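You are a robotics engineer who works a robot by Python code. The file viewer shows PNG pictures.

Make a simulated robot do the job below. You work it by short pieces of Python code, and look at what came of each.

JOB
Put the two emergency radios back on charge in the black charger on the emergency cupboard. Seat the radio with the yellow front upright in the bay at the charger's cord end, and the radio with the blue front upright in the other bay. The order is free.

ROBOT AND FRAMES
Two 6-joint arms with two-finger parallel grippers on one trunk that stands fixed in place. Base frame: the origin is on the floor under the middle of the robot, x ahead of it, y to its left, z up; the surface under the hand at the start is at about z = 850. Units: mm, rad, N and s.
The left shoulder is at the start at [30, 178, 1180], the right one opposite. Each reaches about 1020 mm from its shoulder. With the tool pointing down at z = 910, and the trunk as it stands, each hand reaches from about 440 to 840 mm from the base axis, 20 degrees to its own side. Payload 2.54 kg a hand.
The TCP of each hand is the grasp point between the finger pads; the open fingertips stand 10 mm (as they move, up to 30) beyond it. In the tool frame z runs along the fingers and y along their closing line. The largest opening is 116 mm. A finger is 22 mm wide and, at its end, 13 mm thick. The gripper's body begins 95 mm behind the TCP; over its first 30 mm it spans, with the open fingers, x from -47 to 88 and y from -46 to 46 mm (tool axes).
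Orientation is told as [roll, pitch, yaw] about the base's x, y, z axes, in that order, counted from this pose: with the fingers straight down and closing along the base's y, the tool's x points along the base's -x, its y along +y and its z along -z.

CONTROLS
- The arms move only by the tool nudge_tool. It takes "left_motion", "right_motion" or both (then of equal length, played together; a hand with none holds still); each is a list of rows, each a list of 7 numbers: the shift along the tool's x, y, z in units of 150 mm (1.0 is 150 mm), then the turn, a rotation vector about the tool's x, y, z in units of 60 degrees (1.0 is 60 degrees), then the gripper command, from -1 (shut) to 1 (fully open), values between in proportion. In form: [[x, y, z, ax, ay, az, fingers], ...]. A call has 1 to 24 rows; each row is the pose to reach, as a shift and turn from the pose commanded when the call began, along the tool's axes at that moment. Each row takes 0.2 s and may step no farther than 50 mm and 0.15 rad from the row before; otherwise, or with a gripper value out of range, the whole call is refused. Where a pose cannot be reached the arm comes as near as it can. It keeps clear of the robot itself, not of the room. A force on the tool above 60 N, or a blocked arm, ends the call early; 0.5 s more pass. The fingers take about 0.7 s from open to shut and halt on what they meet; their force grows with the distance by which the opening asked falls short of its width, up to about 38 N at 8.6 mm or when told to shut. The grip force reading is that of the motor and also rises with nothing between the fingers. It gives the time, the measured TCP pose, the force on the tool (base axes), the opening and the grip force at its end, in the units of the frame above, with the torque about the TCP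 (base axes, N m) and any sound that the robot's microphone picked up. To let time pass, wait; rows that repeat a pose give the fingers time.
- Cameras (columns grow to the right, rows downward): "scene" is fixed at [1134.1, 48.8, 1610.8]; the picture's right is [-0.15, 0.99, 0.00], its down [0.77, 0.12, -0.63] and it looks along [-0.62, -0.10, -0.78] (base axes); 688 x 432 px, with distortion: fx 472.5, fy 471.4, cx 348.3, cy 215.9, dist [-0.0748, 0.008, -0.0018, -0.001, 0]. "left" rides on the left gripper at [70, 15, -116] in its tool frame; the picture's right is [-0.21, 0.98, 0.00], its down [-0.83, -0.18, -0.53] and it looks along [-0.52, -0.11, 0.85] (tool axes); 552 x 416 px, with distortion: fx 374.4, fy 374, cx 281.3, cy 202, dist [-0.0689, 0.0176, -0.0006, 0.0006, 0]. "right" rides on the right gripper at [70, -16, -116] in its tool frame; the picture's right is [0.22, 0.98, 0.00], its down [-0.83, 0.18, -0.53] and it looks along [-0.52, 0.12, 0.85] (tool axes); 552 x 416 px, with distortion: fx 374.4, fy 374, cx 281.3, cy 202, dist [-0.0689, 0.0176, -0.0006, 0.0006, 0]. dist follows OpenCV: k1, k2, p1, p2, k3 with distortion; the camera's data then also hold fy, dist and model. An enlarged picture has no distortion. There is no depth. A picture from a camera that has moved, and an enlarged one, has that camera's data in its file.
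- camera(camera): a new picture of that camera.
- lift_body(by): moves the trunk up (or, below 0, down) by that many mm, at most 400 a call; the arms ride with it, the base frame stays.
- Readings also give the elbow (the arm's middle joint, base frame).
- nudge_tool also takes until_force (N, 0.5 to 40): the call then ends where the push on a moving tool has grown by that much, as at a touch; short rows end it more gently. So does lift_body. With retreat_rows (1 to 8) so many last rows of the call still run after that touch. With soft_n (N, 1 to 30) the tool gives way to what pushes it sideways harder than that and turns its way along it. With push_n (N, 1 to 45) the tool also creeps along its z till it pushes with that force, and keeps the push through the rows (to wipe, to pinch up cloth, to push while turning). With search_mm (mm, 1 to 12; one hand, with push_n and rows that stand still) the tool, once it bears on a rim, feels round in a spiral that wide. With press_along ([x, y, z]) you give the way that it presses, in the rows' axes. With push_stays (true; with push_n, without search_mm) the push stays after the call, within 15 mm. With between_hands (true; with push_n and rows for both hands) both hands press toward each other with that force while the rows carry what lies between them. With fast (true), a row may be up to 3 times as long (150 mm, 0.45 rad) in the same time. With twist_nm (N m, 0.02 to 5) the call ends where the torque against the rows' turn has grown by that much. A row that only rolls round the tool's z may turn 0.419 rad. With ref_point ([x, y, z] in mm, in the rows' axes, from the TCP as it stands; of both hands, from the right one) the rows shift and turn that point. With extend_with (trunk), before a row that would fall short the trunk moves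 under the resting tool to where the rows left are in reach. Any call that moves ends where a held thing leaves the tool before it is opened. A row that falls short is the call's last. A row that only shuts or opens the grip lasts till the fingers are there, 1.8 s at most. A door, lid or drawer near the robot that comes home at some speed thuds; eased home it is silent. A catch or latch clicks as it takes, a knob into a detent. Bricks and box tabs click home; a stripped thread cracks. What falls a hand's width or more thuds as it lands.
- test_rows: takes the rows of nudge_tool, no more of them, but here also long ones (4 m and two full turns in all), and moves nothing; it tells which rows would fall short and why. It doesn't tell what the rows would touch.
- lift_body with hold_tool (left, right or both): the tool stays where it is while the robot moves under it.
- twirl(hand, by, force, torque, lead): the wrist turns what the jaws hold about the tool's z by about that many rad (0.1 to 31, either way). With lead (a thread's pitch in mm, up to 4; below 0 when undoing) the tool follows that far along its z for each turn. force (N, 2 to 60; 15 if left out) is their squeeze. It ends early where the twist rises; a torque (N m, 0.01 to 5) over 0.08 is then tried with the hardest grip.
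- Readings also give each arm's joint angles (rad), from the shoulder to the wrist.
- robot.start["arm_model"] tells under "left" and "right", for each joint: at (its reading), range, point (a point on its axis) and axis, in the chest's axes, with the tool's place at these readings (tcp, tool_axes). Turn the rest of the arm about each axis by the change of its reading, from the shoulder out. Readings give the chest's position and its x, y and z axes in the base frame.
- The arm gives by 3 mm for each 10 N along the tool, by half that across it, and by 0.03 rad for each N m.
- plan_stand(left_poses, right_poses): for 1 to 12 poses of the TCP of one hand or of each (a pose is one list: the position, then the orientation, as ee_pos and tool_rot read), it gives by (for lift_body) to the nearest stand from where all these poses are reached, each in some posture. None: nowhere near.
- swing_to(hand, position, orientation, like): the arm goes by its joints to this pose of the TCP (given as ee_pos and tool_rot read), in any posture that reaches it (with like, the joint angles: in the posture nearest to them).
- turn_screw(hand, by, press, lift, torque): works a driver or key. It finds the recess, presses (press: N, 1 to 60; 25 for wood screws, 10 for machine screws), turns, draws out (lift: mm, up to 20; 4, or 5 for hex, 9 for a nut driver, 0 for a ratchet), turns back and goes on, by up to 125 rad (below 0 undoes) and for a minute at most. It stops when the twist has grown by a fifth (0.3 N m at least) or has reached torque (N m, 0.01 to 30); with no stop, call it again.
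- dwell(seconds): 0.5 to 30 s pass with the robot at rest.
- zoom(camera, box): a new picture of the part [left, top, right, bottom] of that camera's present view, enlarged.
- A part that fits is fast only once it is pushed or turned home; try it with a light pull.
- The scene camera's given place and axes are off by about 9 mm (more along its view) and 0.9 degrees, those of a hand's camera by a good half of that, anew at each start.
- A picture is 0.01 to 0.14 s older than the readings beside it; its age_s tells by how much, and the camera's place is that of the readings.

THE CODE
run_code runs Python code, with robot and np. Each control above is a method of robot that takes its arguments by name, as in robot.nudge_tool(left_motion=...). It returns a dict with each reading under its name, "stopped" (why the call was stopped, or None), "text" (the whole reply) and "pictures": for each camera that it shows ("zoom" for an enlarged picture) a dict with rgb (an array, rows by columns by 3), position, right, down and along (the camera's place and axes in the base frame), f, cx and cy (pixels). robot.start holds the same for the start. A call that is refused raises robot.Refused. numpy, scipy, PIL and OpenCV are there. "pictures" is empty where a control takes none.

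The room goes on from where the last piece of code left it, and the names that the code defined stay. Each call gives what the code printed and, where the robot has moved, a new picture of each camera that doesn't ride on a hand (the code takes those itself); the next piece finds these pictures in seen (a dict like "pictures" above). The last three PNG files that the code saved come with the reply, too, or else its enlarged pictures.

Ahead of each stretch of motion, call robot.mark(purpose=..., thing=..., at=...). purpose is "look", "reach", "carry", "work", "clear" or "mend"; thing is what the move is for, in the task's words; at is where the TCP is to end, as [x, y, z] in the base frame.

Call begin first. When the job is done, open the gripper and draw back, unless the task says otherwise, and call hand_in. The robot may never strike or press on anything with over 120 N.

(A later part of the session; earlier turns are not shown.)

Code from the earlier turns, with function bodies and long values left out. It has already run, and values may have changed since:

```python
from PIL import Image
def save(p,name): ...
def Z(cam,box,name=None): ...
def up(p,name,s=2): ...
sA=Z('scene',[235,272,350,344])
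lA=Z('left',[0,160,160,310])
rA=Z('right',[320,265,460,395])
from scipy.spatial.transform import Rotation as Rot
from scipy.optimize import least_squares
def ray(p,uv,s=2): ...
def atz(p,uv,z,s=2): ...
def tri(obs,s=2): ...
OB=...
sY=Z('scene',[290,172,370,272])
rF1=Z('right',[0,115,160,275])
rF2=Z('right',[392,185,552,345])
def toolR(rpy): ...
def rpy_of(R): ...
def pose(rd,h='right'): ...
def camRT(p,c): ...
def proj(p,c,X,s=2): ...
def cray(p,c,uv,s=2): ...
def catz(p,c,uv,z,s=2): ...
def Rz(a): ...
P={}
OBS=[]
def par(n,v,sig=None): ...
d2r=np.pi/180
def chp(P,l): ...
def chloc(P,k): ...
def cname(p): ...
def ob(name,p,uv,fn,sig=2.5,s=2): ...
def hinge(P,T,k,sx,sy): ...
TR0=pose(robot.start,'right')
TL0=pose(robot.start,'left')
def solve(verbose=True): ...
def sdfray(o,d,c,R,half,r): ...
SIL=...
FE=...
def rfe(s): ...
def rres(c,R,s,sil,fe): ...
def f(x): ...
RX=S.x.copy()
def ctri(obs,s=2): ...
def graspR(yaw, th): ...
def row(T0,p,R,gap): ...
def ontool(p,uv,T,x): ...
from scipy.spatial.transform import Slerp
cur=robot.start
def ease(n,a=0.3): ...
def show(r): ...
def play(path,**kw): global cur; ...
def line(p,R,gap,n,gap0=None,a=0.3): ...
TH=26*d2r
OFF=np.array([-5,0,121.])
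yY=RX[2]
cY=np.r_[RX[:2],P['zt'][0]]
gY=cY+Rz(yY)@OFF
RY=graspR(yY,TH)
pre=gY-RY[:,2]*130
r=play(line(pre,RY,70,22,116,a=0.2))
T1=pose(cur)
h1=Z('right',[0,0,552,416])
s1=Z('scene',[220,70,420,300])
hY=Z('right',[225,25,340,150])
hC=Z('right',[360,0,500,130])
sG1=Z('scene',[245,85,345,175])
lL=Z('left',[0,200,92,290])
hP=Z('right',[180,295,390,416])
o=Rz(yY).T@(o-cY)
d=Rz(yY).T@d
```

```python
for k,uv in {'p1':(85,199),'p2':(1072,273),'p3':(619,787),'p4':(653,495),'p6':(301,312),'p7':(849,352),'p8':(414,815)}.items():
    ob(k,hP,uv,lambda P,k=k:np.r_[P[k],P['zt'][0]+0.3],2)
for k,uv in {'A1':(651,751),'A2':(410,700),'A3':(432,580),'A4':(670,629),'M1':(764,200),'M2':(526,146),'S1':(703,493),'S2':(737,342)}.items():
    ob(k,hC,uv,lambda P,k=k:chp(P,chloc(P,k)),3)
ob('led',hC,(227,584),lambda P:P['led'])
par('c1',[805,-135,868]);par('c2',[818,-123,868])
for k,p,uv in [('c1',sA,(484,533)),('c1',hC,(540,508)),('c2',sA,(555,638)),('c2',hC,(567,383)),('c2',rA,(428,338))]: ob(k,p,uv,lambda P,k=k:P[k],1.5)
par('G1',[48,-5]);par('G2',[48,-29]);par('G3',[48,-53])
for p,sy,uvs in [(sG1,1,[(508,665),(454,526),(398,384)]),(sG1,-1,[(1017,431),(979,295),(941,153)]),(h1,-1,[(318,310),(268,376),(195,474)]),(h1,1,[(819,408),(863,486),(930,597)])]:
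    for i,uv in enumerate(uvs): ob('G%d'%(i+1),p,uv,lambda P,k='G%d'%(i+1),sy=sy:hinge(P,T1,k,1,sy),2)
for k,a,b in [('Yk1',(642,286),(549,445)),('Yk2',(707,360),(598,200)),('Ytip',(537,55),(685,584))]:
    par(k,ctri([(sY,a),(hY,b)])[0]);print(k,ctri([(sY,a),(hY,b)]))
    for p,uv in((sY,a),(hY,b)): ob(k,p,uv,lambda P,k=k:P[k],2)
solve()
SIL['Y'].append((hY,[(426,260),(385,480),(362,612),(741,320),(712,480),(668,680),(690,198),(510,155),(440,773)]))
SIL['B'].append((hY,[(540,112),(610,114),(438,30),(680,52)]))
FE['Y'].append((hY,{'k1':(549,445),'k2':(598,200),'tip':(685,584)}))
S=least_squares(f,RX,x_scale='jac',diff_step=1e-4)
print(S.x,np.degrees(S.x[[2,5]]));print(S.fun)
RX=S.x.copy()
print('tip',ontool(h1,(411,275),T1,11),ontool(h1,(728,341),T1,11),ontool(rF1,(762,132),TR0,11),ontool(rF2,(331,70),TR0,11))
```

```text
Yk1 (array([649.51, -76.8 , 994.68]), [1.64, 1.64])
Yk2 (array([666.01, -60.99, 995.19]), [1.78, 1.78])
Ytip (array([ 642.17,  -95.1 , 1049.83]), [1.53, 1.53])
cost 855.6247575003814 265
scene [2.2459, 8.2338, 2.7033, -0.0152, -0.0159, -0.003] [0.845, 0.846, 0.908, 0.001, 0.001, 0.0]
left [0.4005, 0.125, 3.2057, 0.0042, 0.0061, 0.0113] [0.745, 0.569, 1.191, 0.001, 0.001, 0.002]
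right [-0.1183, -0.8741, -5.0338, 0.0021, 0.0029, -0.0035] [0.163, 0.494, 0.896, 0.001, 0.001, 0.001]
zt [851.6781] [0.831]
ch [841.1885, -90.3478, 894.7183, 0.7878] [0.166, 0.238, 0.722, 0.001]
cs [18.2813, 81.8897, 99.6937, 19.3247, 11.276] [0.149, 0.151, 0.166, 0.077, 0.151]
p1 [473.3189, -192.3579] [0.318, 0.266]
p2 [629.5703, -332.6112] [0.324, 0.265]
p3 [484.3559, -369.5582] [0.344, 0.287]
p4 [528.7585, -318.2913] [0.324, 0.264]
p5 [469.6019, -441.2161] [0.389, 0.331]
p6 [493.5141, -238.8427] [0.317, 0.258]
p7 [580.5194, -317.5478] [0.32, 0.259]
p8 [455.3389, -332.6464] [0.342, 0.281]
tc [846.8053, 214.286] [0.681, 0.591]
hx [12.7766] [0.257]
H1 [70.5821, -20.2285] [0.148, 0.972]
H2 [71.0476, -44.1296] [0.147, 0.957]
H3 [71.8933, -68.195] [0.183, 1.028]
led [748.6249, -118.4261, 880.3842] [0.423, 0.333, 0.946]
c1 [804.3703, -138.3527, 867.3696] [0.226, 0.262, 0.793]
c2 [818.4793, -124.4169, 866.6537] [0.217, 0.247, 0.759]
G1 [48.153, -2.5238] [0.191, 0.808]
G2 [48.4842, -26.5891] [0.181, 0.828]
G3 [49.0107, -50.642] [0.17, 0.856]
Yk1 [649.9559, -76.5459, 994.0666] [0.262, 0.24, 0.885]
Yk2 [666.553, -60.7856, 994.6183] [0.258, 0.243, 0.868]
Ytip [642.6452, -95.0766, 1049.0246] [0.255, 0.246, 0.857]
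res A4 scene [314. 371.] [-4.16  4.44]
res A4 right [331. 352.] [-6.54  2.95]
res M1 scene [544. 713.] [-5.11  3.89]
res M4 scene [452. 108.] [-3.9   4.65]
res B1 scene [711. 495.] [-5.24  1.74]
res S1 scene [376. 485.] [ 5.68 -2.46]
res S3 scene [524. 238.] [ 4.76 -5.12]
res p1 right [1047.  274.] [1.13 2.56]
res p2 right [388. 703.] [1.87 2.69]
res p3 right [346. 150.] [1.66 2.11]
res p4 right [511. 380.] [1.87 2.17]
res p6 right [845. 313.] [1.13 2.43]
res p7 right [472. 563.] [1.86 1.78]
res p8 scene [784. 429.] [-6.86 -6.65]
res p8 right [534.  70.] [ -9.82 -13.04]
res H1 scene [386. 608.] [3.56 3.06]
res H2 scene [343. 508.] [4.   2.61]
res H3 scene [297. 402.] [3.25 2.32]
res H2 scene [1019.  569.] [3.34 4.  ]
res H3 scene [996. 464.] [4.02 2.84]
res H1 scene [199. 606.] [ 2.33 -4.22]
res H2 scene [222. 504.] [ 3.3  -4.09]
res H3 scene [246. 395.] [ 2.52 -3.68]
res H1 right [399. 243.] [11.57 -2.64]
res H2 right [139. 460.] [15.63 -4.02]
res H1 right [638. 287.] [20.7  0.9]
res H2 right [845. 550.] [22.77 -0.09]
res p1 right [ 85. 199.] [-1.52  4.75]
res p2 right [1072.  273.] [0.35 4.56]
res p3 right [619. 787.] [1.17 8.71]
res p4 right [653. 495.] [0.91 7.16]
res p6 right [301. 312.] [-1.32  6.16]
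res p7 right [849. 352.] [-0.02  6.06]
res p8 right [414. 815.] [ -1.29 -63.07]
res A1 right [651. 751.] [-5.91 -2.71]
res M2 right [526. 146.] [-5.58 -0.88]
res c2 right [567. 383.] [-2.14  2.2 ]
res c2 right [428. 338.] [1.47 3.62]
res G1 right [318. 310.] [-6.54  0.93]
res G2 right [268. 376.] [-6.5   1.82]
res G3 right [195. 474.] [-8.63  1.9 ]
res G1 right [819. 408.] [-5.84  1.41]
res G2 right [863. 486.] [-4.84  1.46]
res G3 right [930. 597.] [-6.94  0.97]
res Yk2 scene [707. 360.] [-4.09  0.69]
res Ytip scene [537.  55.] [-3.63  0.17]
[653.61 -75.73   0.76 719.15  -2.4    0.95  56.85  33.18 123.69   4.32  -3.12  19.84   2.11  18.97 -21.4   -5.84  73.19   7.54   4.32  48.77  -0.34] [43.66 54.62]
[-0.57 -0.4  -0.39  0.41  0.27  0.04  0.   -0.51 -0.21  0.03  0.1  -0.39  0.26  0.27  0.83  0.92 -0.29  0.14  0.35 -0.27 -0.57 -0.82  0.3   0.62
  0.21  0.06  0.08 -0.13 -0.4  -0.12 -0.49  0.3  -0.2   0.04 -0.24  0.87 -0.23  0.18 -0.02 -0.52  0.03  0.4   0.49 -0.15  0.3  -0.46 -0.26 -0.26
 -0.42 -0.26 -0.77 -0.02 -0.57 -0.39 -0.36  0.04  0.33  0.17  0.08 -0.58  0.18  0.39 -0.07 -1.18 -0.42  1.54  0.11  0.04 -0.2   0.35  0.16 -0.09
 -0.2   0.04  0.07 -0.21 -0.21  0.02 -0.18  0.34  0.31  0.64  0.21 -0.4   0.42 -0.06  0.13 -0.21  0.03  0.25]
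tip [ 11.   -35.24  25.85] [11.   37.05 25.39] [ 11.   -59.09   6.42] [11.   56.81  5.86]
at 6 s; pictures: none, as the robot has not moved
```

```python
OBS[:]=[o for o in OBS if not(o[0]=='p8' and o[1] is hP)]
par('asym',[0,0,0],[1,1,1])
def hinge(P,T,k,sx,sy):
    a=P['asym'][0 if T is TR0 else 1 if T is TL0 else 2]
    return T[0]+T[1]@np.array([sx*P['hx'][0],sy*P[k][0]+a,P[k][1]])
solve()
S=least_squares(f,RX,x_scale='jac',diff_step=1e-4)
print(S.x,np.degrees(S.x[[2,5]]));print(S.fun)
RX=S.x.copy()
for p,T in ((rF1,TR0),(h1,T1)):
    R,t=camRT(p,np.zeros(6));print(T[1].T@(t-T[0]),np.round(T[1].T@R,4).tolist())
```

```text
cost 57.79598338470901 266
scene [1.4059, 8.2361, 0.0888, -0.0143, -0.015, -0.0047] [1.008, 1.102, 1.329, 0.001, 0.001, 0.0]
left [-0.1171, 0.2427, 0.1375, 0.0047, 0.008, 0.0073] [1.099, 0.807, 1.256, 0.001, 0.001, 0.002]
right [-0.0032, -0.9835, -8.1421, -0.0001, 0.0016, -0.0048] [0.437, 0.674, 0.97, 0.001, 0.001, 0.001]
zt [851.4529] [1.334]
ch [841.806, -90.0513, 896.2121, 0.7876] [0.552, 0.397, 1.204, 0.001]
cs [18.4027, 82.1508, 99.9907, 19.3739, 11.2998] [0.152, 0.205, 0.237, 0.084, 0.153]
p1 [472.2332, -192.6606] [0.335, 0.295]
p2 [629.6441, -333.6043] [0.382, 0.293]
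p3 [483.5873, -370.869] [0.356, 0.349]
p4 [528.2058, -319.2791] [0.332, 0.289]
p5 [469.0551, -442.6446] [0.409, 0.454]
p6 [492.6228, -239.3952] [0.327, 0.27]
p7 [580.2856, -318.4992] [0.344, 0.281]
p8 [456.8371, -330.46] [0.373, 0.336]
tc [846.9173, 215.3167] [0.857, 1.025]
hx [13.7547] [0.37]
H1 [70.683, -22.4393] [0.195, 1.156]
H2 [71.1584, -46.4118] [0.193, 1.131]
H3 [71.9671, -70.3591] [0.224, 1.165]
led [748.4135, -118.257, 882.4368] [0.578, 0.423, 1.386]
c1 [804.7452, -138.3591, 867.9408] [0.525, 0.35, 1.272]
c2 [818.9502, -124.2245, 867.8027] [0.541, 0.356, 1.261]
G1 [48.4751, -4.0331] [0.212, 1.044]
G2 [48.8984, -28.1821] [0.204, 1.039]
G3 [49.5491, -52.3873] [0.195, 1.043]
Yk1 [649.865, -76.2374, 995.1033] [0.411, 0.404, 1.174]
Yk2 [666.5432, -60.3728, 995.7946] [0.419, 0.429, 1.158]
Ytip [642.6976, -94.8278, 1050.2027] [0.43, 0.383, 1.089]
asym [-1.2754, -0.3058, 0.727] [0.247, 0.827, 0.265]
res A4 right [331. 352.] [-7.32  1.04]
res S1 scene [376. 485.] [ 6.11 -4.74]
res S2 scene [460. 606.] [ 3.26 -4.53]
res S3 scene [524. 238.] [ 5.73 -5.4 ]
res S4 scene [616. 372.] [ 5.04 -3.  ]
res A1 right [651. 751.] [-3.8  -4.64]
[653.43 -75.78   0.76 719.17  -2.26   0.95  57.84  33.62 125.47   5.92  -2.98  20.08   2.04  18.53 -21.2   -6.16  72.94   7.56   4.2   49.77   0.57] [43.8  54.63]
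[-0.18 -0.12 -0.21  0.41  0.36  0.23 -0.18 -0.11 -0.17 -0.07  0.39 -0.54  0.08 -0.78 -0.18  1.05 -0.54 -0.06 -0.42 -0.02 -0.23 -0.46  0.01  0.31
 -0.12  0.28  0.33 -0.37 -0.15 -0.23 -0.17  0.21 -0.02  0.01 -0.21  0.64 -0.18  0.1   0.06 -0.6   0.01  0.35  0.43 -0.17  0.26 -0.48  0.12  0.04
 -0.08  0.12 -0.27  0.28 -0.18 -0.1  -0.13  0.09  0.56  0.35 -0.18 -0.29  0.09  0.34  0.28 -1.19 -0.41  1.02 -0.35 -0.44  0.27 -0.01  0.41 -0.09
  0.08  0.08  0.32 -0.14 -0.09 -0.07 -0.19  0.33  0.3   0.65  0.11 -0.36  0.33 -0.03  0.03 -0.12 -0.07  0.35]
[  71.05  -17.13 -116.76] [[0.2162, -0.8244, -0.5232], [0.9764, 0.1817, 0.1171], [-0.0015, -0.5361, 0.8441]]
[  71.69  -15.13 -115.62] [[0.2149, -0.8259, -0.5213], [0.9766, 0.1805, 0.1167], [-0.0023, -0.5342, 0.8454]]
at 6 s; pictures: none, as the robot has not moved
```

```python
r=robot.camera(camera='right');print(r['text']);p=r['pictures']['right'];print(p['position'],p['right'],p['down'],p['along'])
print(r.keys())
```

```text
taken
[ 606.4  -98.2 1227.5] [ 0.81 -0.57  0.1 ] [-0.58 -0.8   0.12] [ 0.01 -0.15 -0.99]
dict_keys(['stopped', 'text', 'taken', 'pictures'])
at 6 s; pictures: none, as the robot has not moved
```

```python
CAMT=np.array([70.3,-16,-116.1])
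def best(p=None):
    if p is None: p=robot.camera(camera='right')['pictures']['right']
    T=pose(cur);q=np.array(p['position'])-T[1]@CAMT
    print('  reading',T[0],'from camera',q);return (T[0]+q)/2,T[1]
def play(path,T=None,**kw):
    global cur
    T=T or pose(cur);cur=robot.nudge_tool(right_motion=[row(T,*w) for w in path],**kw);show(cur);return cur
def line(T,p,R,gap,n,gap0=None,a=0.3):
    sl=Slerp([0,1],Rot.from_matrix([T[1],R]));g0=gap if gap0 is None else gap0
    return [(T[0]+(np.asarray(p)-T[0])*s,sl(min(s,1)).as_matrix(),g0+(gap-g0)*s) for s in ease(n,a)]
OFF=np.array([-5,0,119.])
yY=RX[2];cY=np.r_[RX[:2],P['zt'][0]]
gY=cY+Rz(yY)@OFF;RY=graspR(yY,TH)
T=best()
robot.mark(purpose='reach',thing='radio with the yellow front',at=gY.tolist())
play(line(T,gY,RY,70,9),T);print(gY)
h2=Z('right',[0,0,552,416]);up(h2,'a.png');T2=best(h2)
s2=Z('scene',[250,130,420,300]);up(s2,'b.png')
```

```text
reading [ 606.6 -118.9 1092.2] from camera [ 608.25 -118.52 1092.37]
stop None t 7.8
  right_ee_pos [650.3, -78.0, 970.5]
  right_tool_rot [0.0, 0.451, -2.379]
  right_force [-0.2, 0.0, 0.0]
  right_ft_torque [-0.03, 0.0, 0.01]
  right_finger_gap 70.9
  right_finger_force 0.1
  right_joint angles [-0.047, 0.716, 0.0, 2.454, 0.305, 1.23, 2.374]
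  chest position [3.8, -0.5, 1178.7]
  > right joints allow a turn about the tool's z of: [0.524, -5.236]
[649.82 -79.24 970.45]
None {'position': [646.7, -57.9, 1104.5], 'right': [0.8131, -0.5745, 0.0942], 'down': [-0.5821, -0.804, 0.1213], 'along': [0.006, -0.1535, -0.9882], 'f': 355.3, 'cx': 282.0, 'cy': 201.9, 'age_s': 0.021} (417, 552, 3)
  reading [650.3 -78.  970.5] from camera [648.59 -78.22 969.37]
None {'position': [1134.1, 48.8, 1610.8], 'right': [-0.1514, 0.9885, 0.0], 'down': [0.7676, 0.1176, -0.6301], 'along': [-0.6228, -0.0954, -0.7765], 'f': 1195.2, 'cx': 377.7, 'cy': 218.6, 'age_s': 0.033} (433, 688, 3)
at 8 s; pictures: scene, a.png, b.png
```

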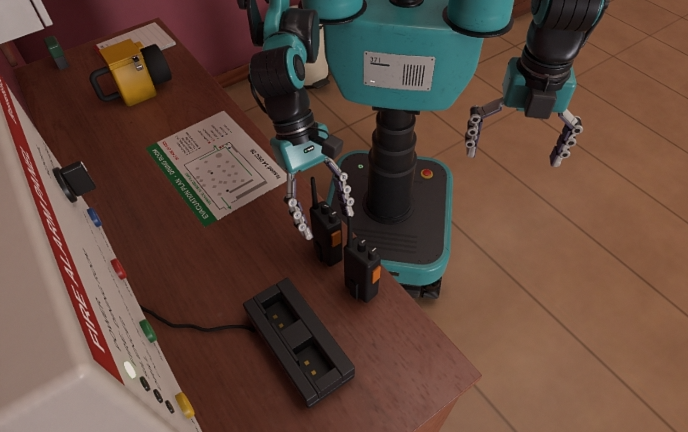

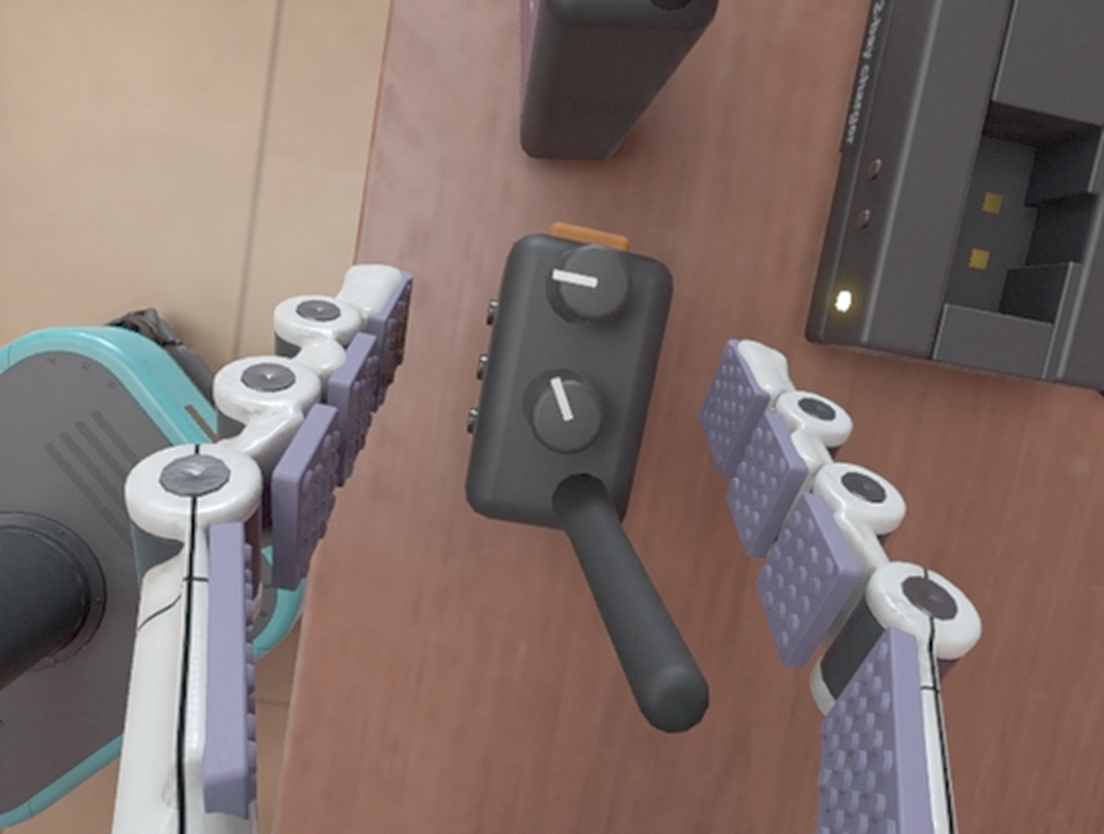

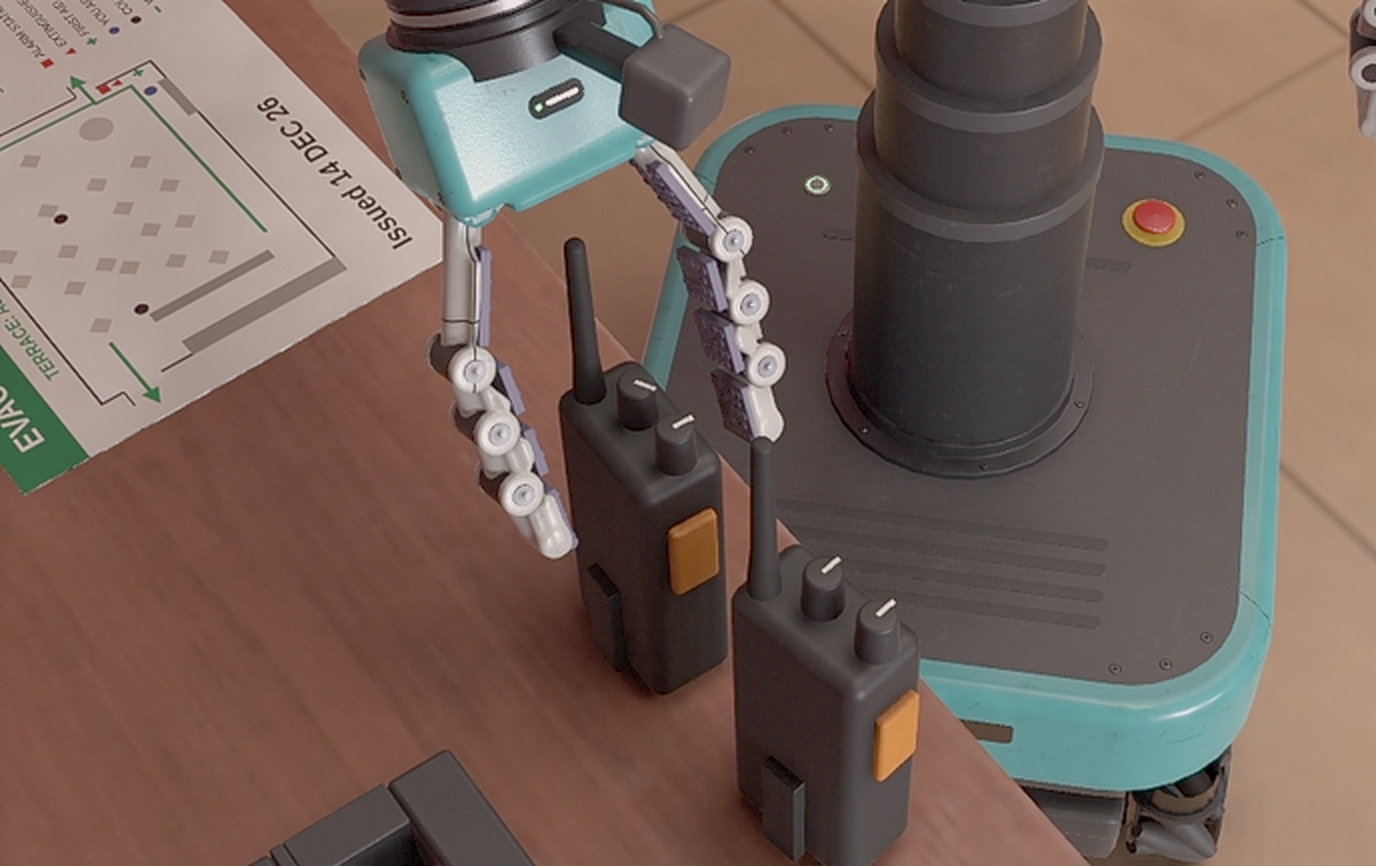

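```python
robot.mark(purpose='reach',thing='radio with the yellow front',at=gY.tolist())
play([(T2[0],T2[1],g) for g in (52,38,28,15)],T2)
h3=Z('right',[0,0,552,416]);up(h3,'a.png');T3=best(h3)
s3=Z('scene',[250,130,420,300]);up(s3,'b.png')
```

```text
stop None t 10.0
  right_ee_pos [649.7, -78.2, 971.3]
  right_tool_rot [-0.004, 0.457, -2.383]
  right_force [-0.2, -0.2, -0.7]
  right_ft_torque [0.03, -0.05, -0.02]
  right_finger_gap 34.0
  right_finger_force 38.0
  right_joint angles [-0.045, 0.714, 0.0, 2.457, 0.314, 1.23, 2.372]
  chest position [3.9, -0.5, 1178.7]
  > right joints allow a turn about the tool's z of: [0.524, -5.236]
None {'position': [647.6, -58.7, 1106.5], 'right': [0.8131, -0.5748, 0.0918], 'down': [-0.582, -0.8051, 0.1144], 'along': [0.0082, -0.1465, -0.9892], 'f': 355.3, 'cx': 282.0, 'cy': 201.9, 'age_s': 0.03} (417, 552, 3)
  reading [649.7 -78.2 971.3] from camera [649.7  -78.11 971.24]
None {'position': [1134.1, 48.8, 1610.8], 'right': [-0.1514, 0.9885, 0.0], 'down': [0.7676, 0.1176, -0.6301], 'along': [-0.6228, -0.0954, -0.7765], 'f': 1195.2, 'cx': 377.7, 'cy': 218.6, 'age_s': 0.042} (433, 688, 3)
at 10 s; pictures: scene, a.png, b.png
```

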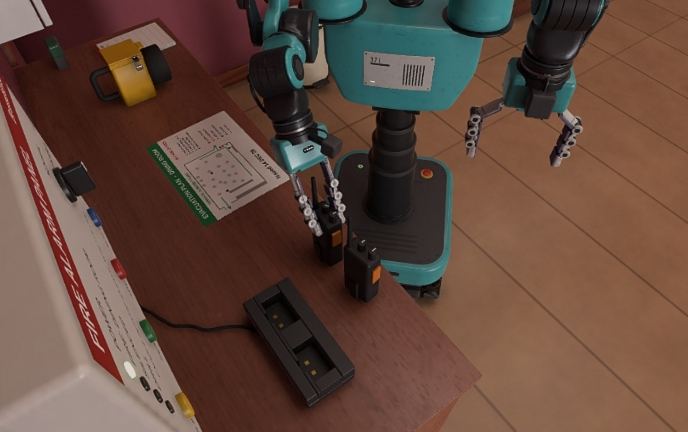

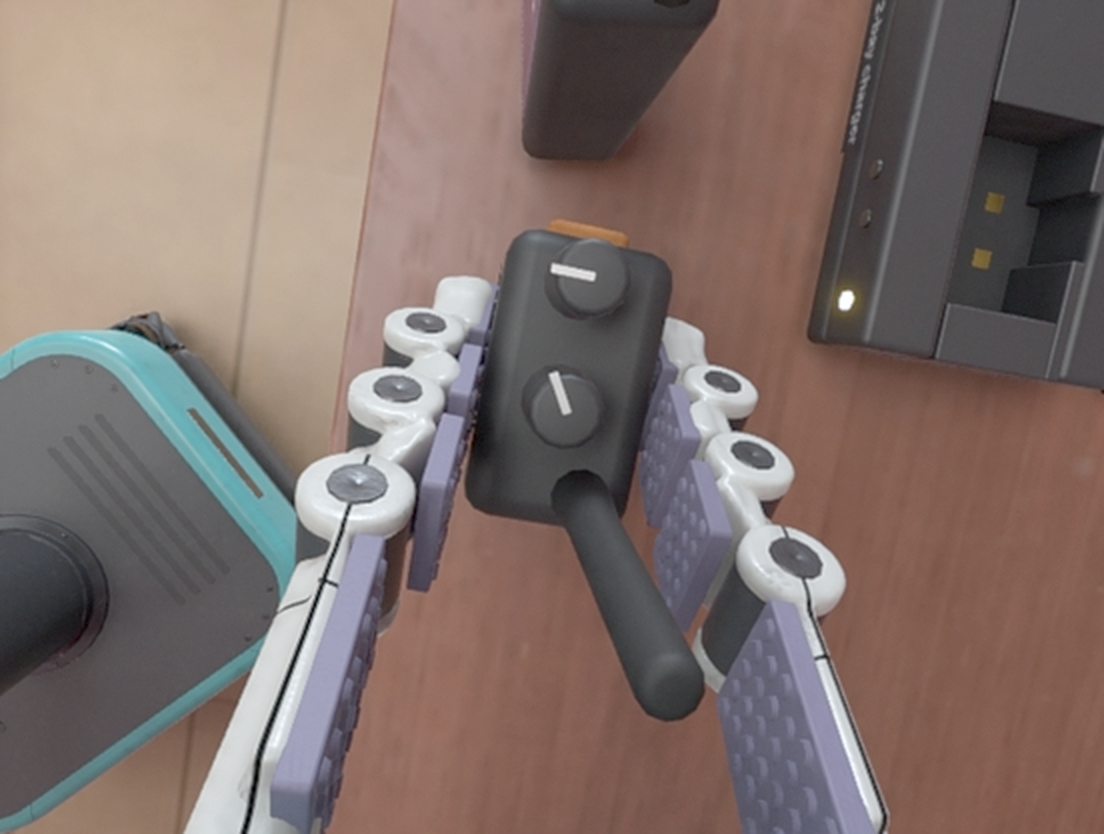

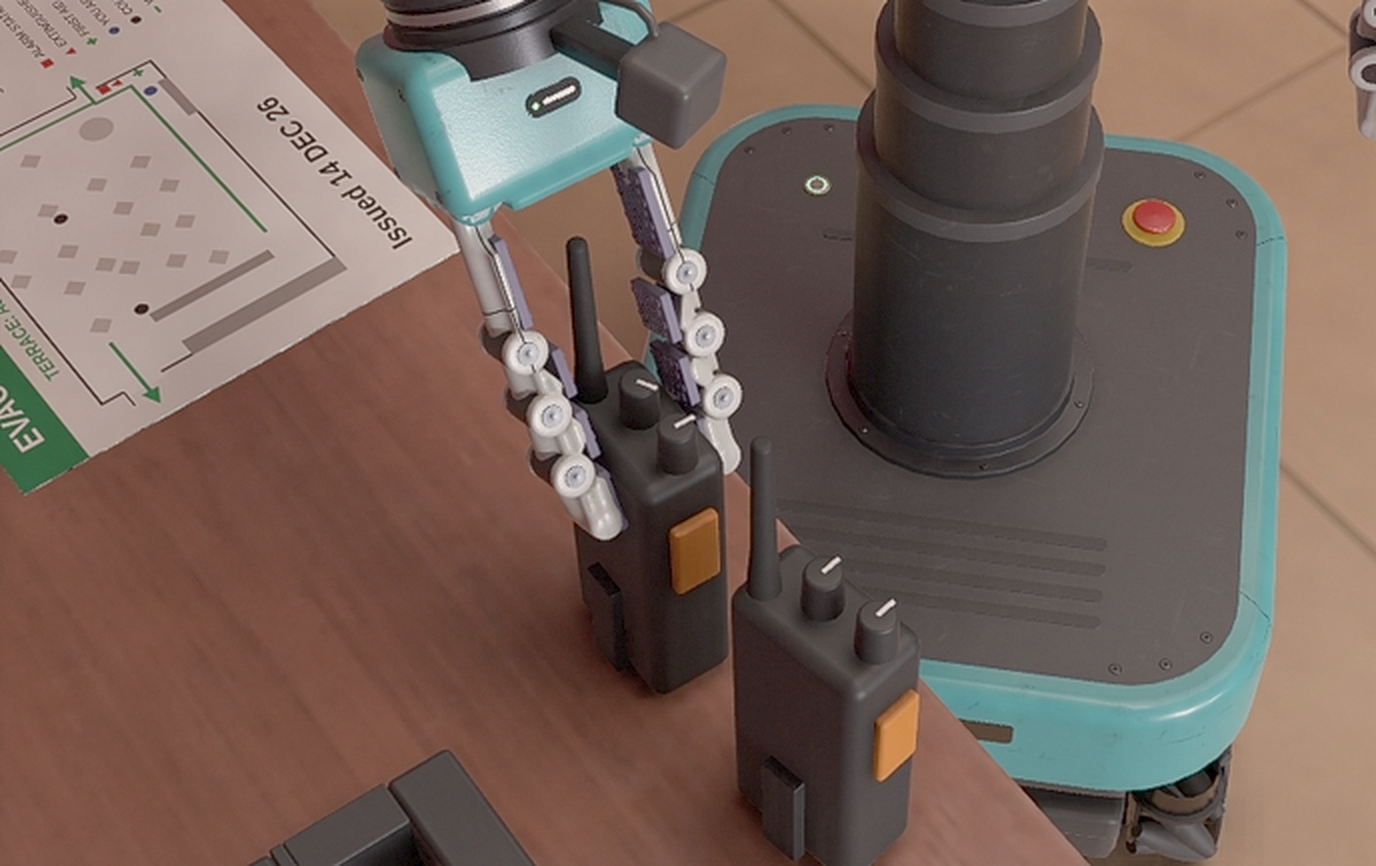

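```python
def bez(T,pts,R,gap,n,gap0=None,a=0.3):
    C=np.array([T[0]]+[np.asarray(q,float) for q in pts]);t=np.linspace(0,1,400)[:,None,None]
    Q=np.repeat(C[None],400,0)
    while Q.shape[1]>1: Q=Q[:,:-1]*(1-t)+Q[:,1:]*t
    Q=Q[:,0];L=np.r_[0,np.cumsum(np.linalg.norm(np.diff(Q,axis=0),axis=1))];L/=L[-1]
    sl=Slerp([0,1],Rot.from_matrix([T[1],R]));g0=gap if gap0 is None else gap0
    return [(np.array([np.interp(s,L,Q[:,i]) for i in range(3)]),sl(min(s,1)).as_matrix(),g0+(gap-g0)*s) for s in ease(n,a)]
yC=P['ch'][3];m=(P['cs'][0]+P['cs'][1])/2
bay1=chp(P,(-m,0,0));bay2=chp(P,(m,0,0));print(bay1,bay2)
Tg=((T2[0]+T3[0])/2,Rot.from_matrix([T2[1],T3[1]]).mean().as_matrix())
cYg=cY+Rz(yY)@[0,0.5,0]
dR=Rz(yC-yY)
tgt=bay1+[0,0,10]+dR@(Tg[0]-cYg);Rt=dR@Tg[1]
robot.mark(purpose='carry',thing='radio with the yellow front',at=(tgt-[0,0,39]).tolist())
play(bez(Tg,[Tg[0]+Rz(yY)@[0,-10,85],tgt+Rz(yC)@[-15,0,35],tgt],Rt,15,14),Tg);print(tgt,np.round(rpy_of(Rt),4).tolist())
h4=Z('right',[0,0,552,416]);up(h4,'a.png');T4=best(h4)
s4=Z('scene',[215,215,335,350]);up(s4,'b.png')
l4=Z('left',[0,240,200,416]);up(l4,'c.png')
```

```text
[ 806.33 -125.68  896.21] [877.28 -54.42 896.21]
stop None t 13.3
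  right_ee_pos [802.8, -129.9, 1025.1]
  right_tool_rot [-0.002, 0.458, -2.358]
  right_force [0.7, -0.2, -2.5]
  right_ft_torque [-0.04, 0.04, 0.02]
  right_finger_gap 34.0
  right_finger_force 37.8
  right_joint angles [0.04, 0.972, 0.0, 1.977, 0.347, 1.262, 2.264]
  chest position [3.9, 0.3, 1179.2]
  > right joints allow a turn about the tool's z of: [0.698, -5.236]
[ 802.88 -128.48 1025.36] [-0.002, 0.454, -2.3579]
None {'position': [799.3, -110.1, 1160.9], 'right': [0.8251, -0.5569, 0.0948], 'down': [-0.5647, -0.8173, 0.1147], 'along': [0.0136, -0.1482, -0.9889], 'f': 355.3, 'cx': 282.0, 'cy': 201.9, 'age_s': 0.044} (417, 552, 3)
  reading [ 802.8 -129.9 1025.1] from camera [ 802.14 -129.53 1025.65]
None {'position': [1134.1, 48.8, 1610.8], 'right': [-0.1514, 0.9885, 0.0], 'down': [0.7676, 0.1176, -0.6301], 'along': [-0.6228, -0.0954, -0.7765], 'f': 1491.5, 'cx': 577.9, 'cy': 2.8, 'age_s': 0.023} (433, 688, 3)
None {'position': [512.6, 226.9, 1209.8], 'right': [0.214, 0.9769, -0.0011], 'down': [0.827, -0.1805, 0.5325], 'along': [0.52, -0.1149, -0.8465], 'f': 830.2, 'cx': 670.2, 'cy': -84.9, 'age_s': 0.027} (417, 552, 3)
at 13 s; pictures: scene, a.png, b.png, c.png
```

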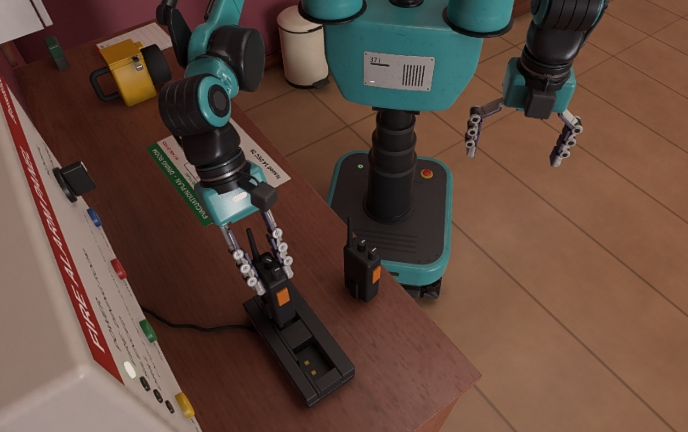

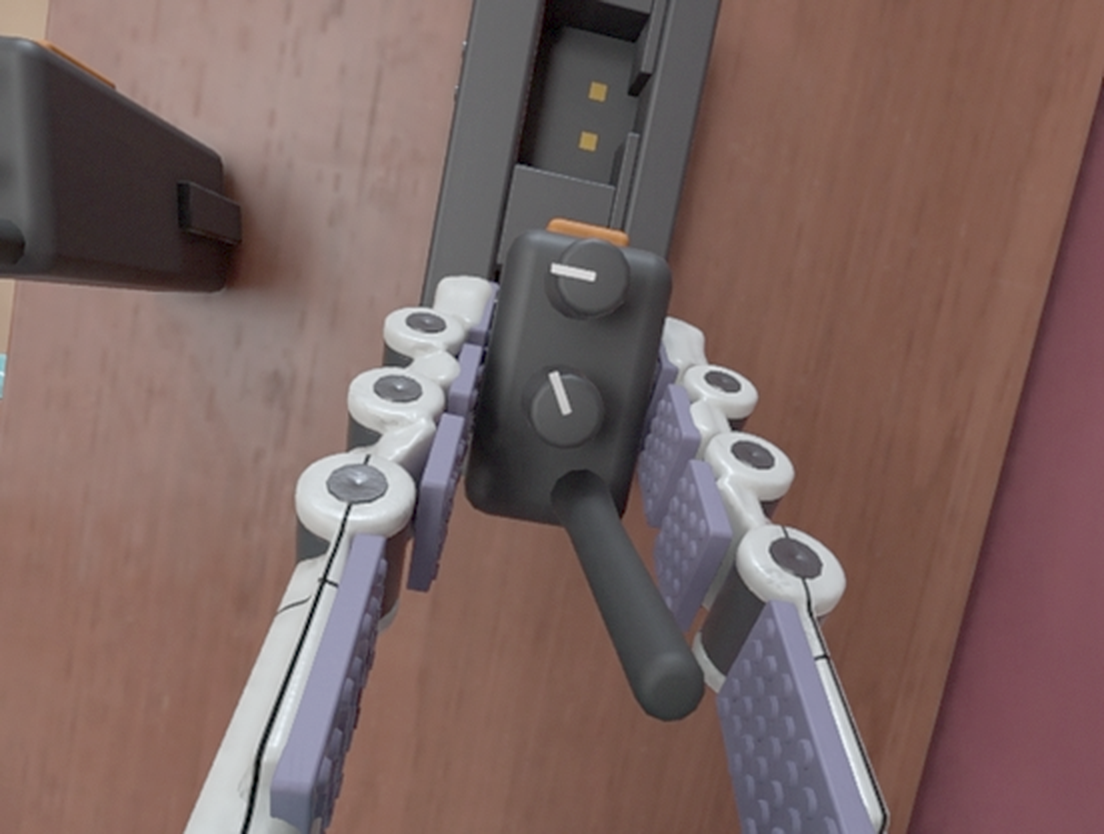

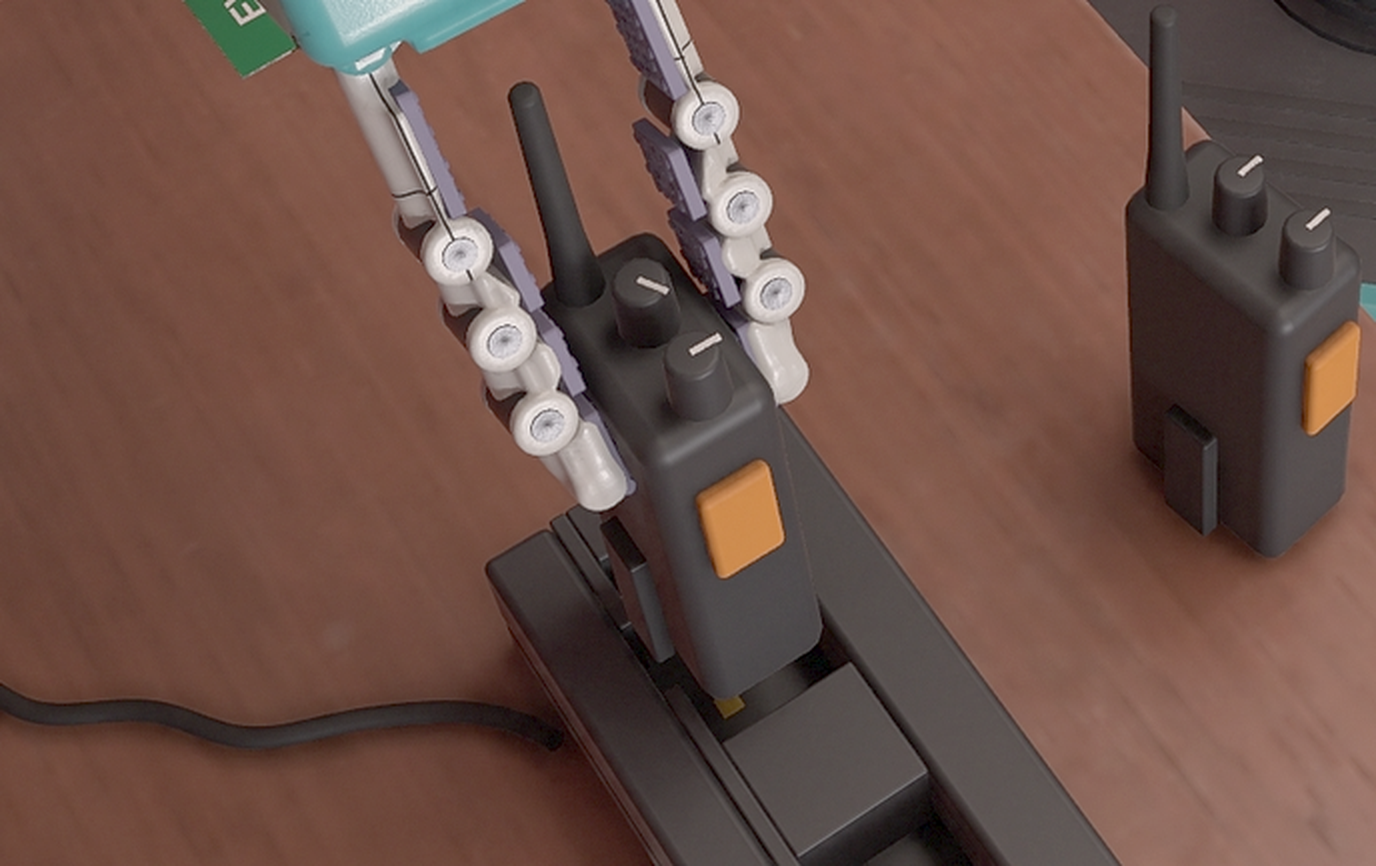

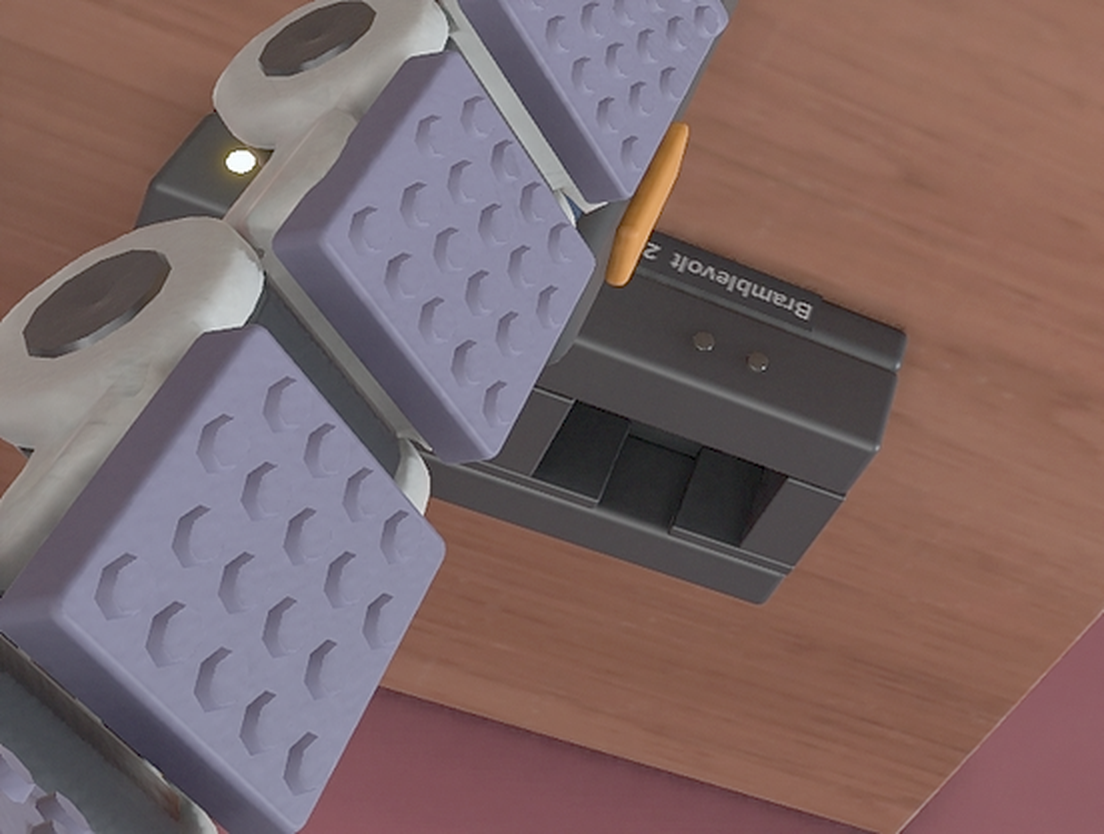

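```python
s4b=Z('scene',[235,250,335,338]);up(s4b,'a.png')
import cv2
def overlay(p,c,R,name):
    a=(np.asarray(p['rgb']).astype(float)/255)**0.5
    im=cv2.resize((a*255).astype('uint8'),None,fx=2,fy=2,interpolation=cv2.INTER_CUBIC)
    s=RX[6:];cc=P[cname(p)];rs=np.random.RandomState(0).randn(600,3);rs/=np.linalg.norm(rs,axis=1)[:,None]
    pts=np.concatenate([np.array([sx,sy,sz])*(s[:3]/2-s[3])+[0,0,s[2]/2]+rs*s[3] for sx in(-1,1) for sy in(-1,1) for sz in(-1,1)])
    h=cv2.convexHull((proj(p,cc,c+pts@R.T)*16).astype(np.int32));cv2.polylines(im,[h],True,(0,255,0),1,cv2.LINE_AA,4)
    for k,v in rfe(s).items(): cv2.circle(im,tuple(int(x) for x in proj(p,cc,c+R@np.array(v))*16),48,(255,0,0),1,cv2.LINE_AA,4)
    for k in OB: cv2.circle(im,tuple(int(x) for x in proj(p,cc,chp(P,chloc(P,k)))*16),48,(0,255,255),1,cv2.LINE_AA,4)
    Image.fromarray(im).save(name)
overlay(s4b,bay1+[0,0,10],Rz(yC),'b.png')
overlay(sY,cY,Rz(yY),'c.png')
```

```text
None {'position': [1134.1, 48.8, 1610.8], 'right': [-0.1514, 0.9885, 0.0], 'down': [0.7676, 0.1176, -0.6301], 'along': [-0.6228, -0.0954, -0.7765], 'f': 2286.4, 'cx': 652.9, 'cy': -165.6, 'age_s': 0.023} (433, 688, 3)
at 13 s; pictures: a.png, b.png, c.png
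```

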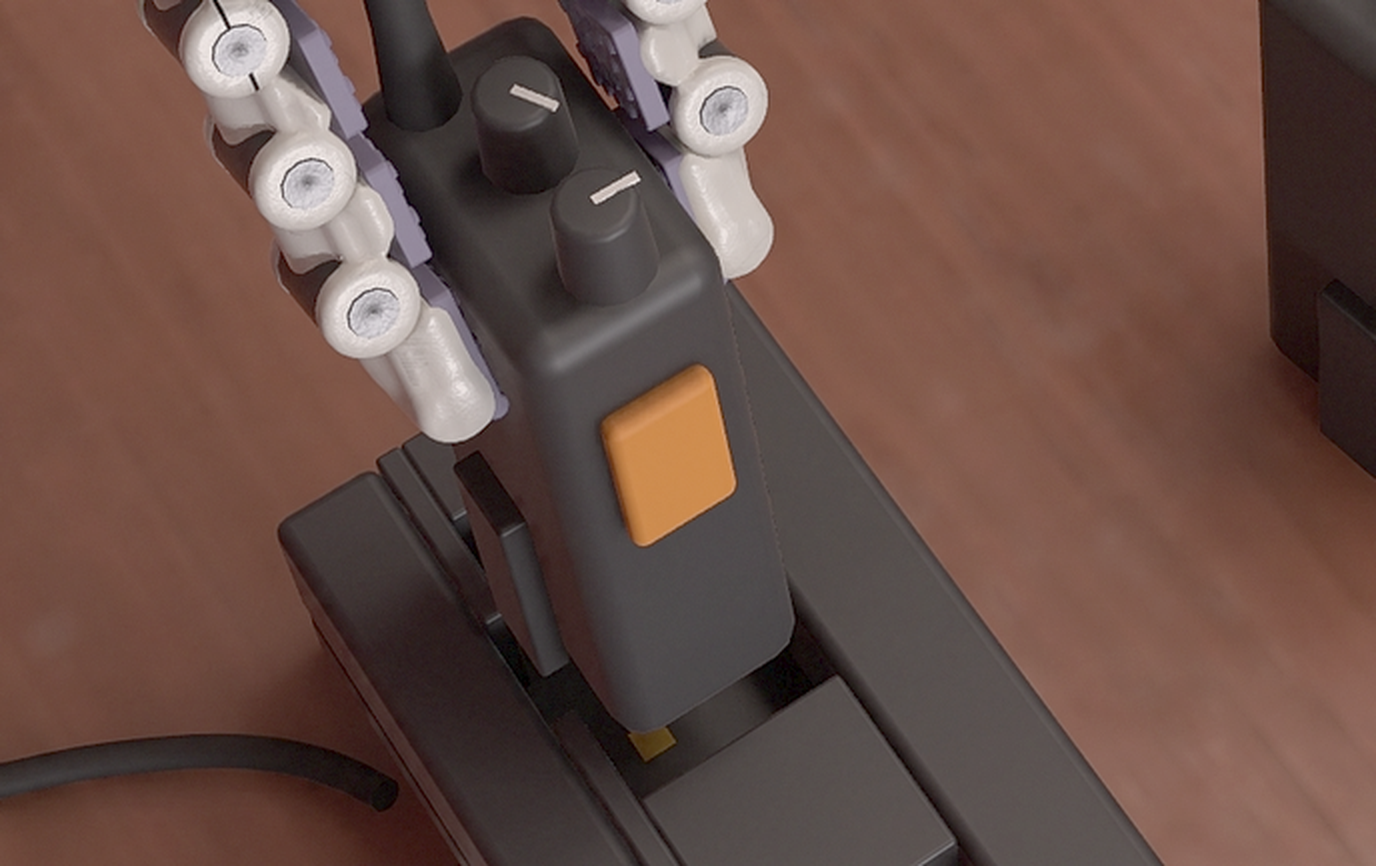

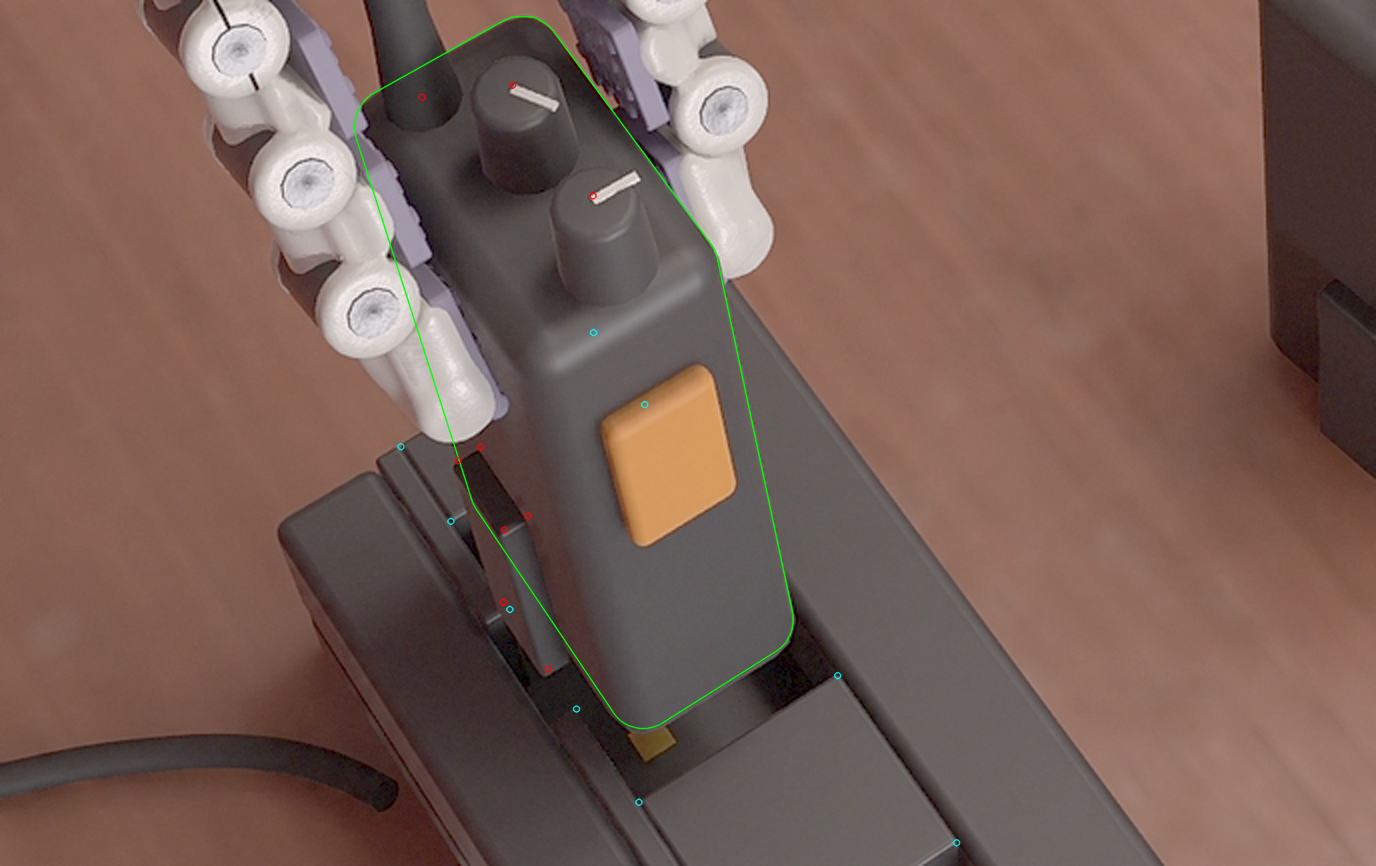

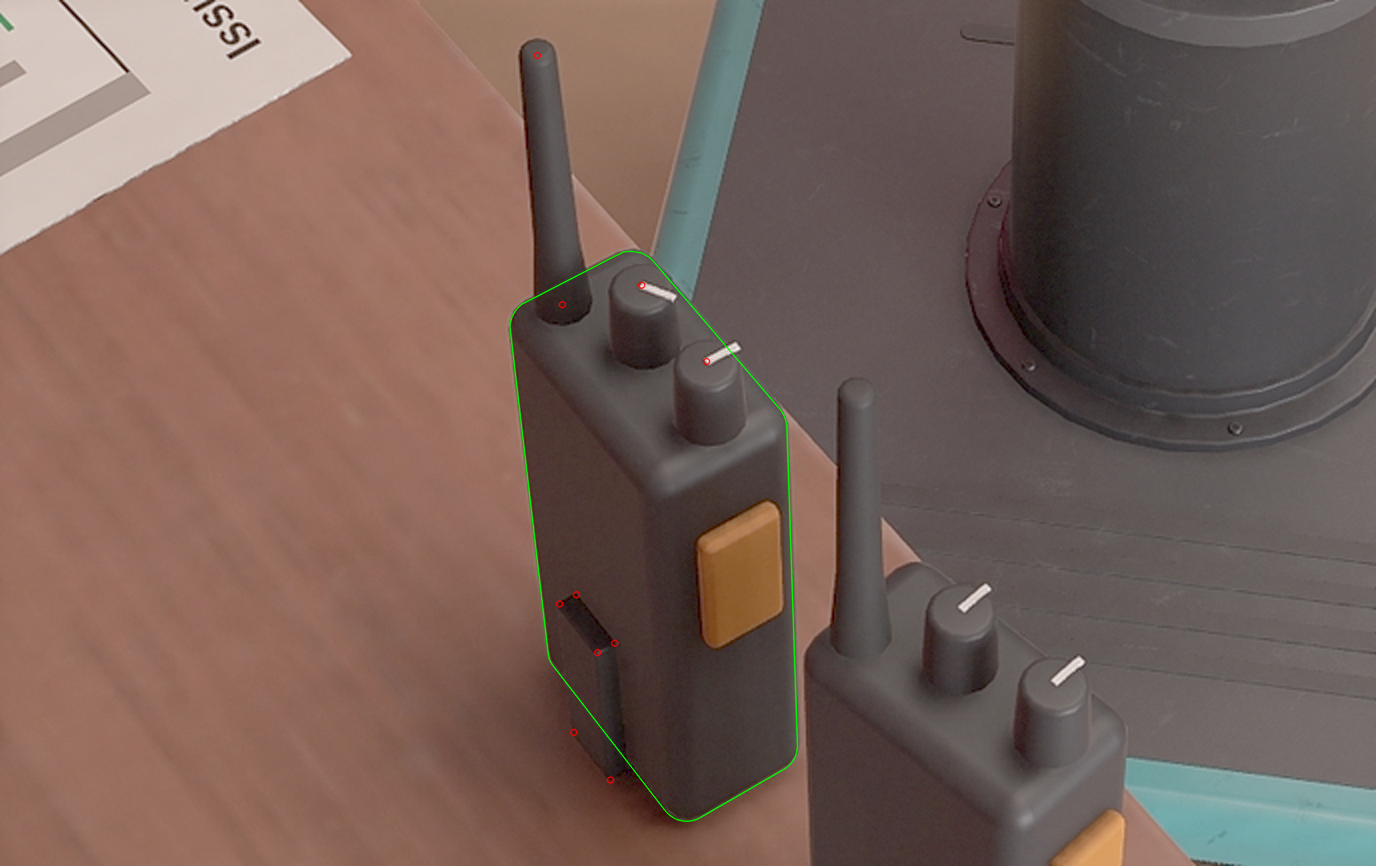

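```python
robot.mark(purpose='carry',thing='radio with the yellow front',at=(T4[0]-[0,0,39]).tolist())
play([(T4[0]-[0,0,d],T4[1],15) for d in (4,9,14,19,24,29,33,36,38.5,40.5,42.5,44)],T4,until_force=7)
h5=Z('right',[0,0,552,416]);up(h5,'a.png');T5=best(h5)
s5=Z('scene',[235,250,335,338]);overlay(s5,np.r_[bay1[:2],867.5],Rz(yC),'b.png')
```

```text
stop stopped in row 12 (right hand): the force on the tool changed by as much as was asked; the commanded pose now lies on the row's line, as far along as the tool got t 16.4
  right_ee_pos [803.7, -130.0, 986.1]
  right_tool_rot [-0.004, 0.458, -2.358]
  right_force [0.7, 0.5, -0.3]
  right_ft_torque [0.02, 0.0, -0.01]
  right_finger_gap 34.0
  right_finger_force 37.6
  right_joint angles [0.04, 1.03, 0.0, 2.053, 0.347, 1.262, 2.264]
  chest position [3.8, 0.3, 1179.1]
  > right joints allow a turn about the tool's z of: [0.698, -5.236]
  > stopped in row 12 (right hand): the force on the tool changed by as much as was asked; the commanded pose now lies on the row's line, as far along as the tool got
None {'position': [800.4, -109.7, 1122.0], 'right': [0.8253, -0.5568, 0.0939], 'down': [-0.5645, -0.8176, 0.1133], 'along': [0.0137, -0.1465, -0.9891], 'f': 355.3, 'cx': 282.0, 'cy': 201.9, 'age_s': 0.016} (417, 552, 3)
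  reading [ 803.7 -130.   986.1] from camera [ 803.08 -128.96  986.73]
None {'position': [1134.1, 48.8, 1610.8], 'right': [-0.1514, 0.9885, 0.0], 'down': [0.7676, 0.1176, -0.6301], 'along': [-0.6228, -0.0954, -0.7765], 'f': 2286.4, 'cx': 652.9, 'cy': -165.6, 'age_s': 0.029} (433, 688, 3)
at 16 s; pictures: scene, a.png, b.png
```

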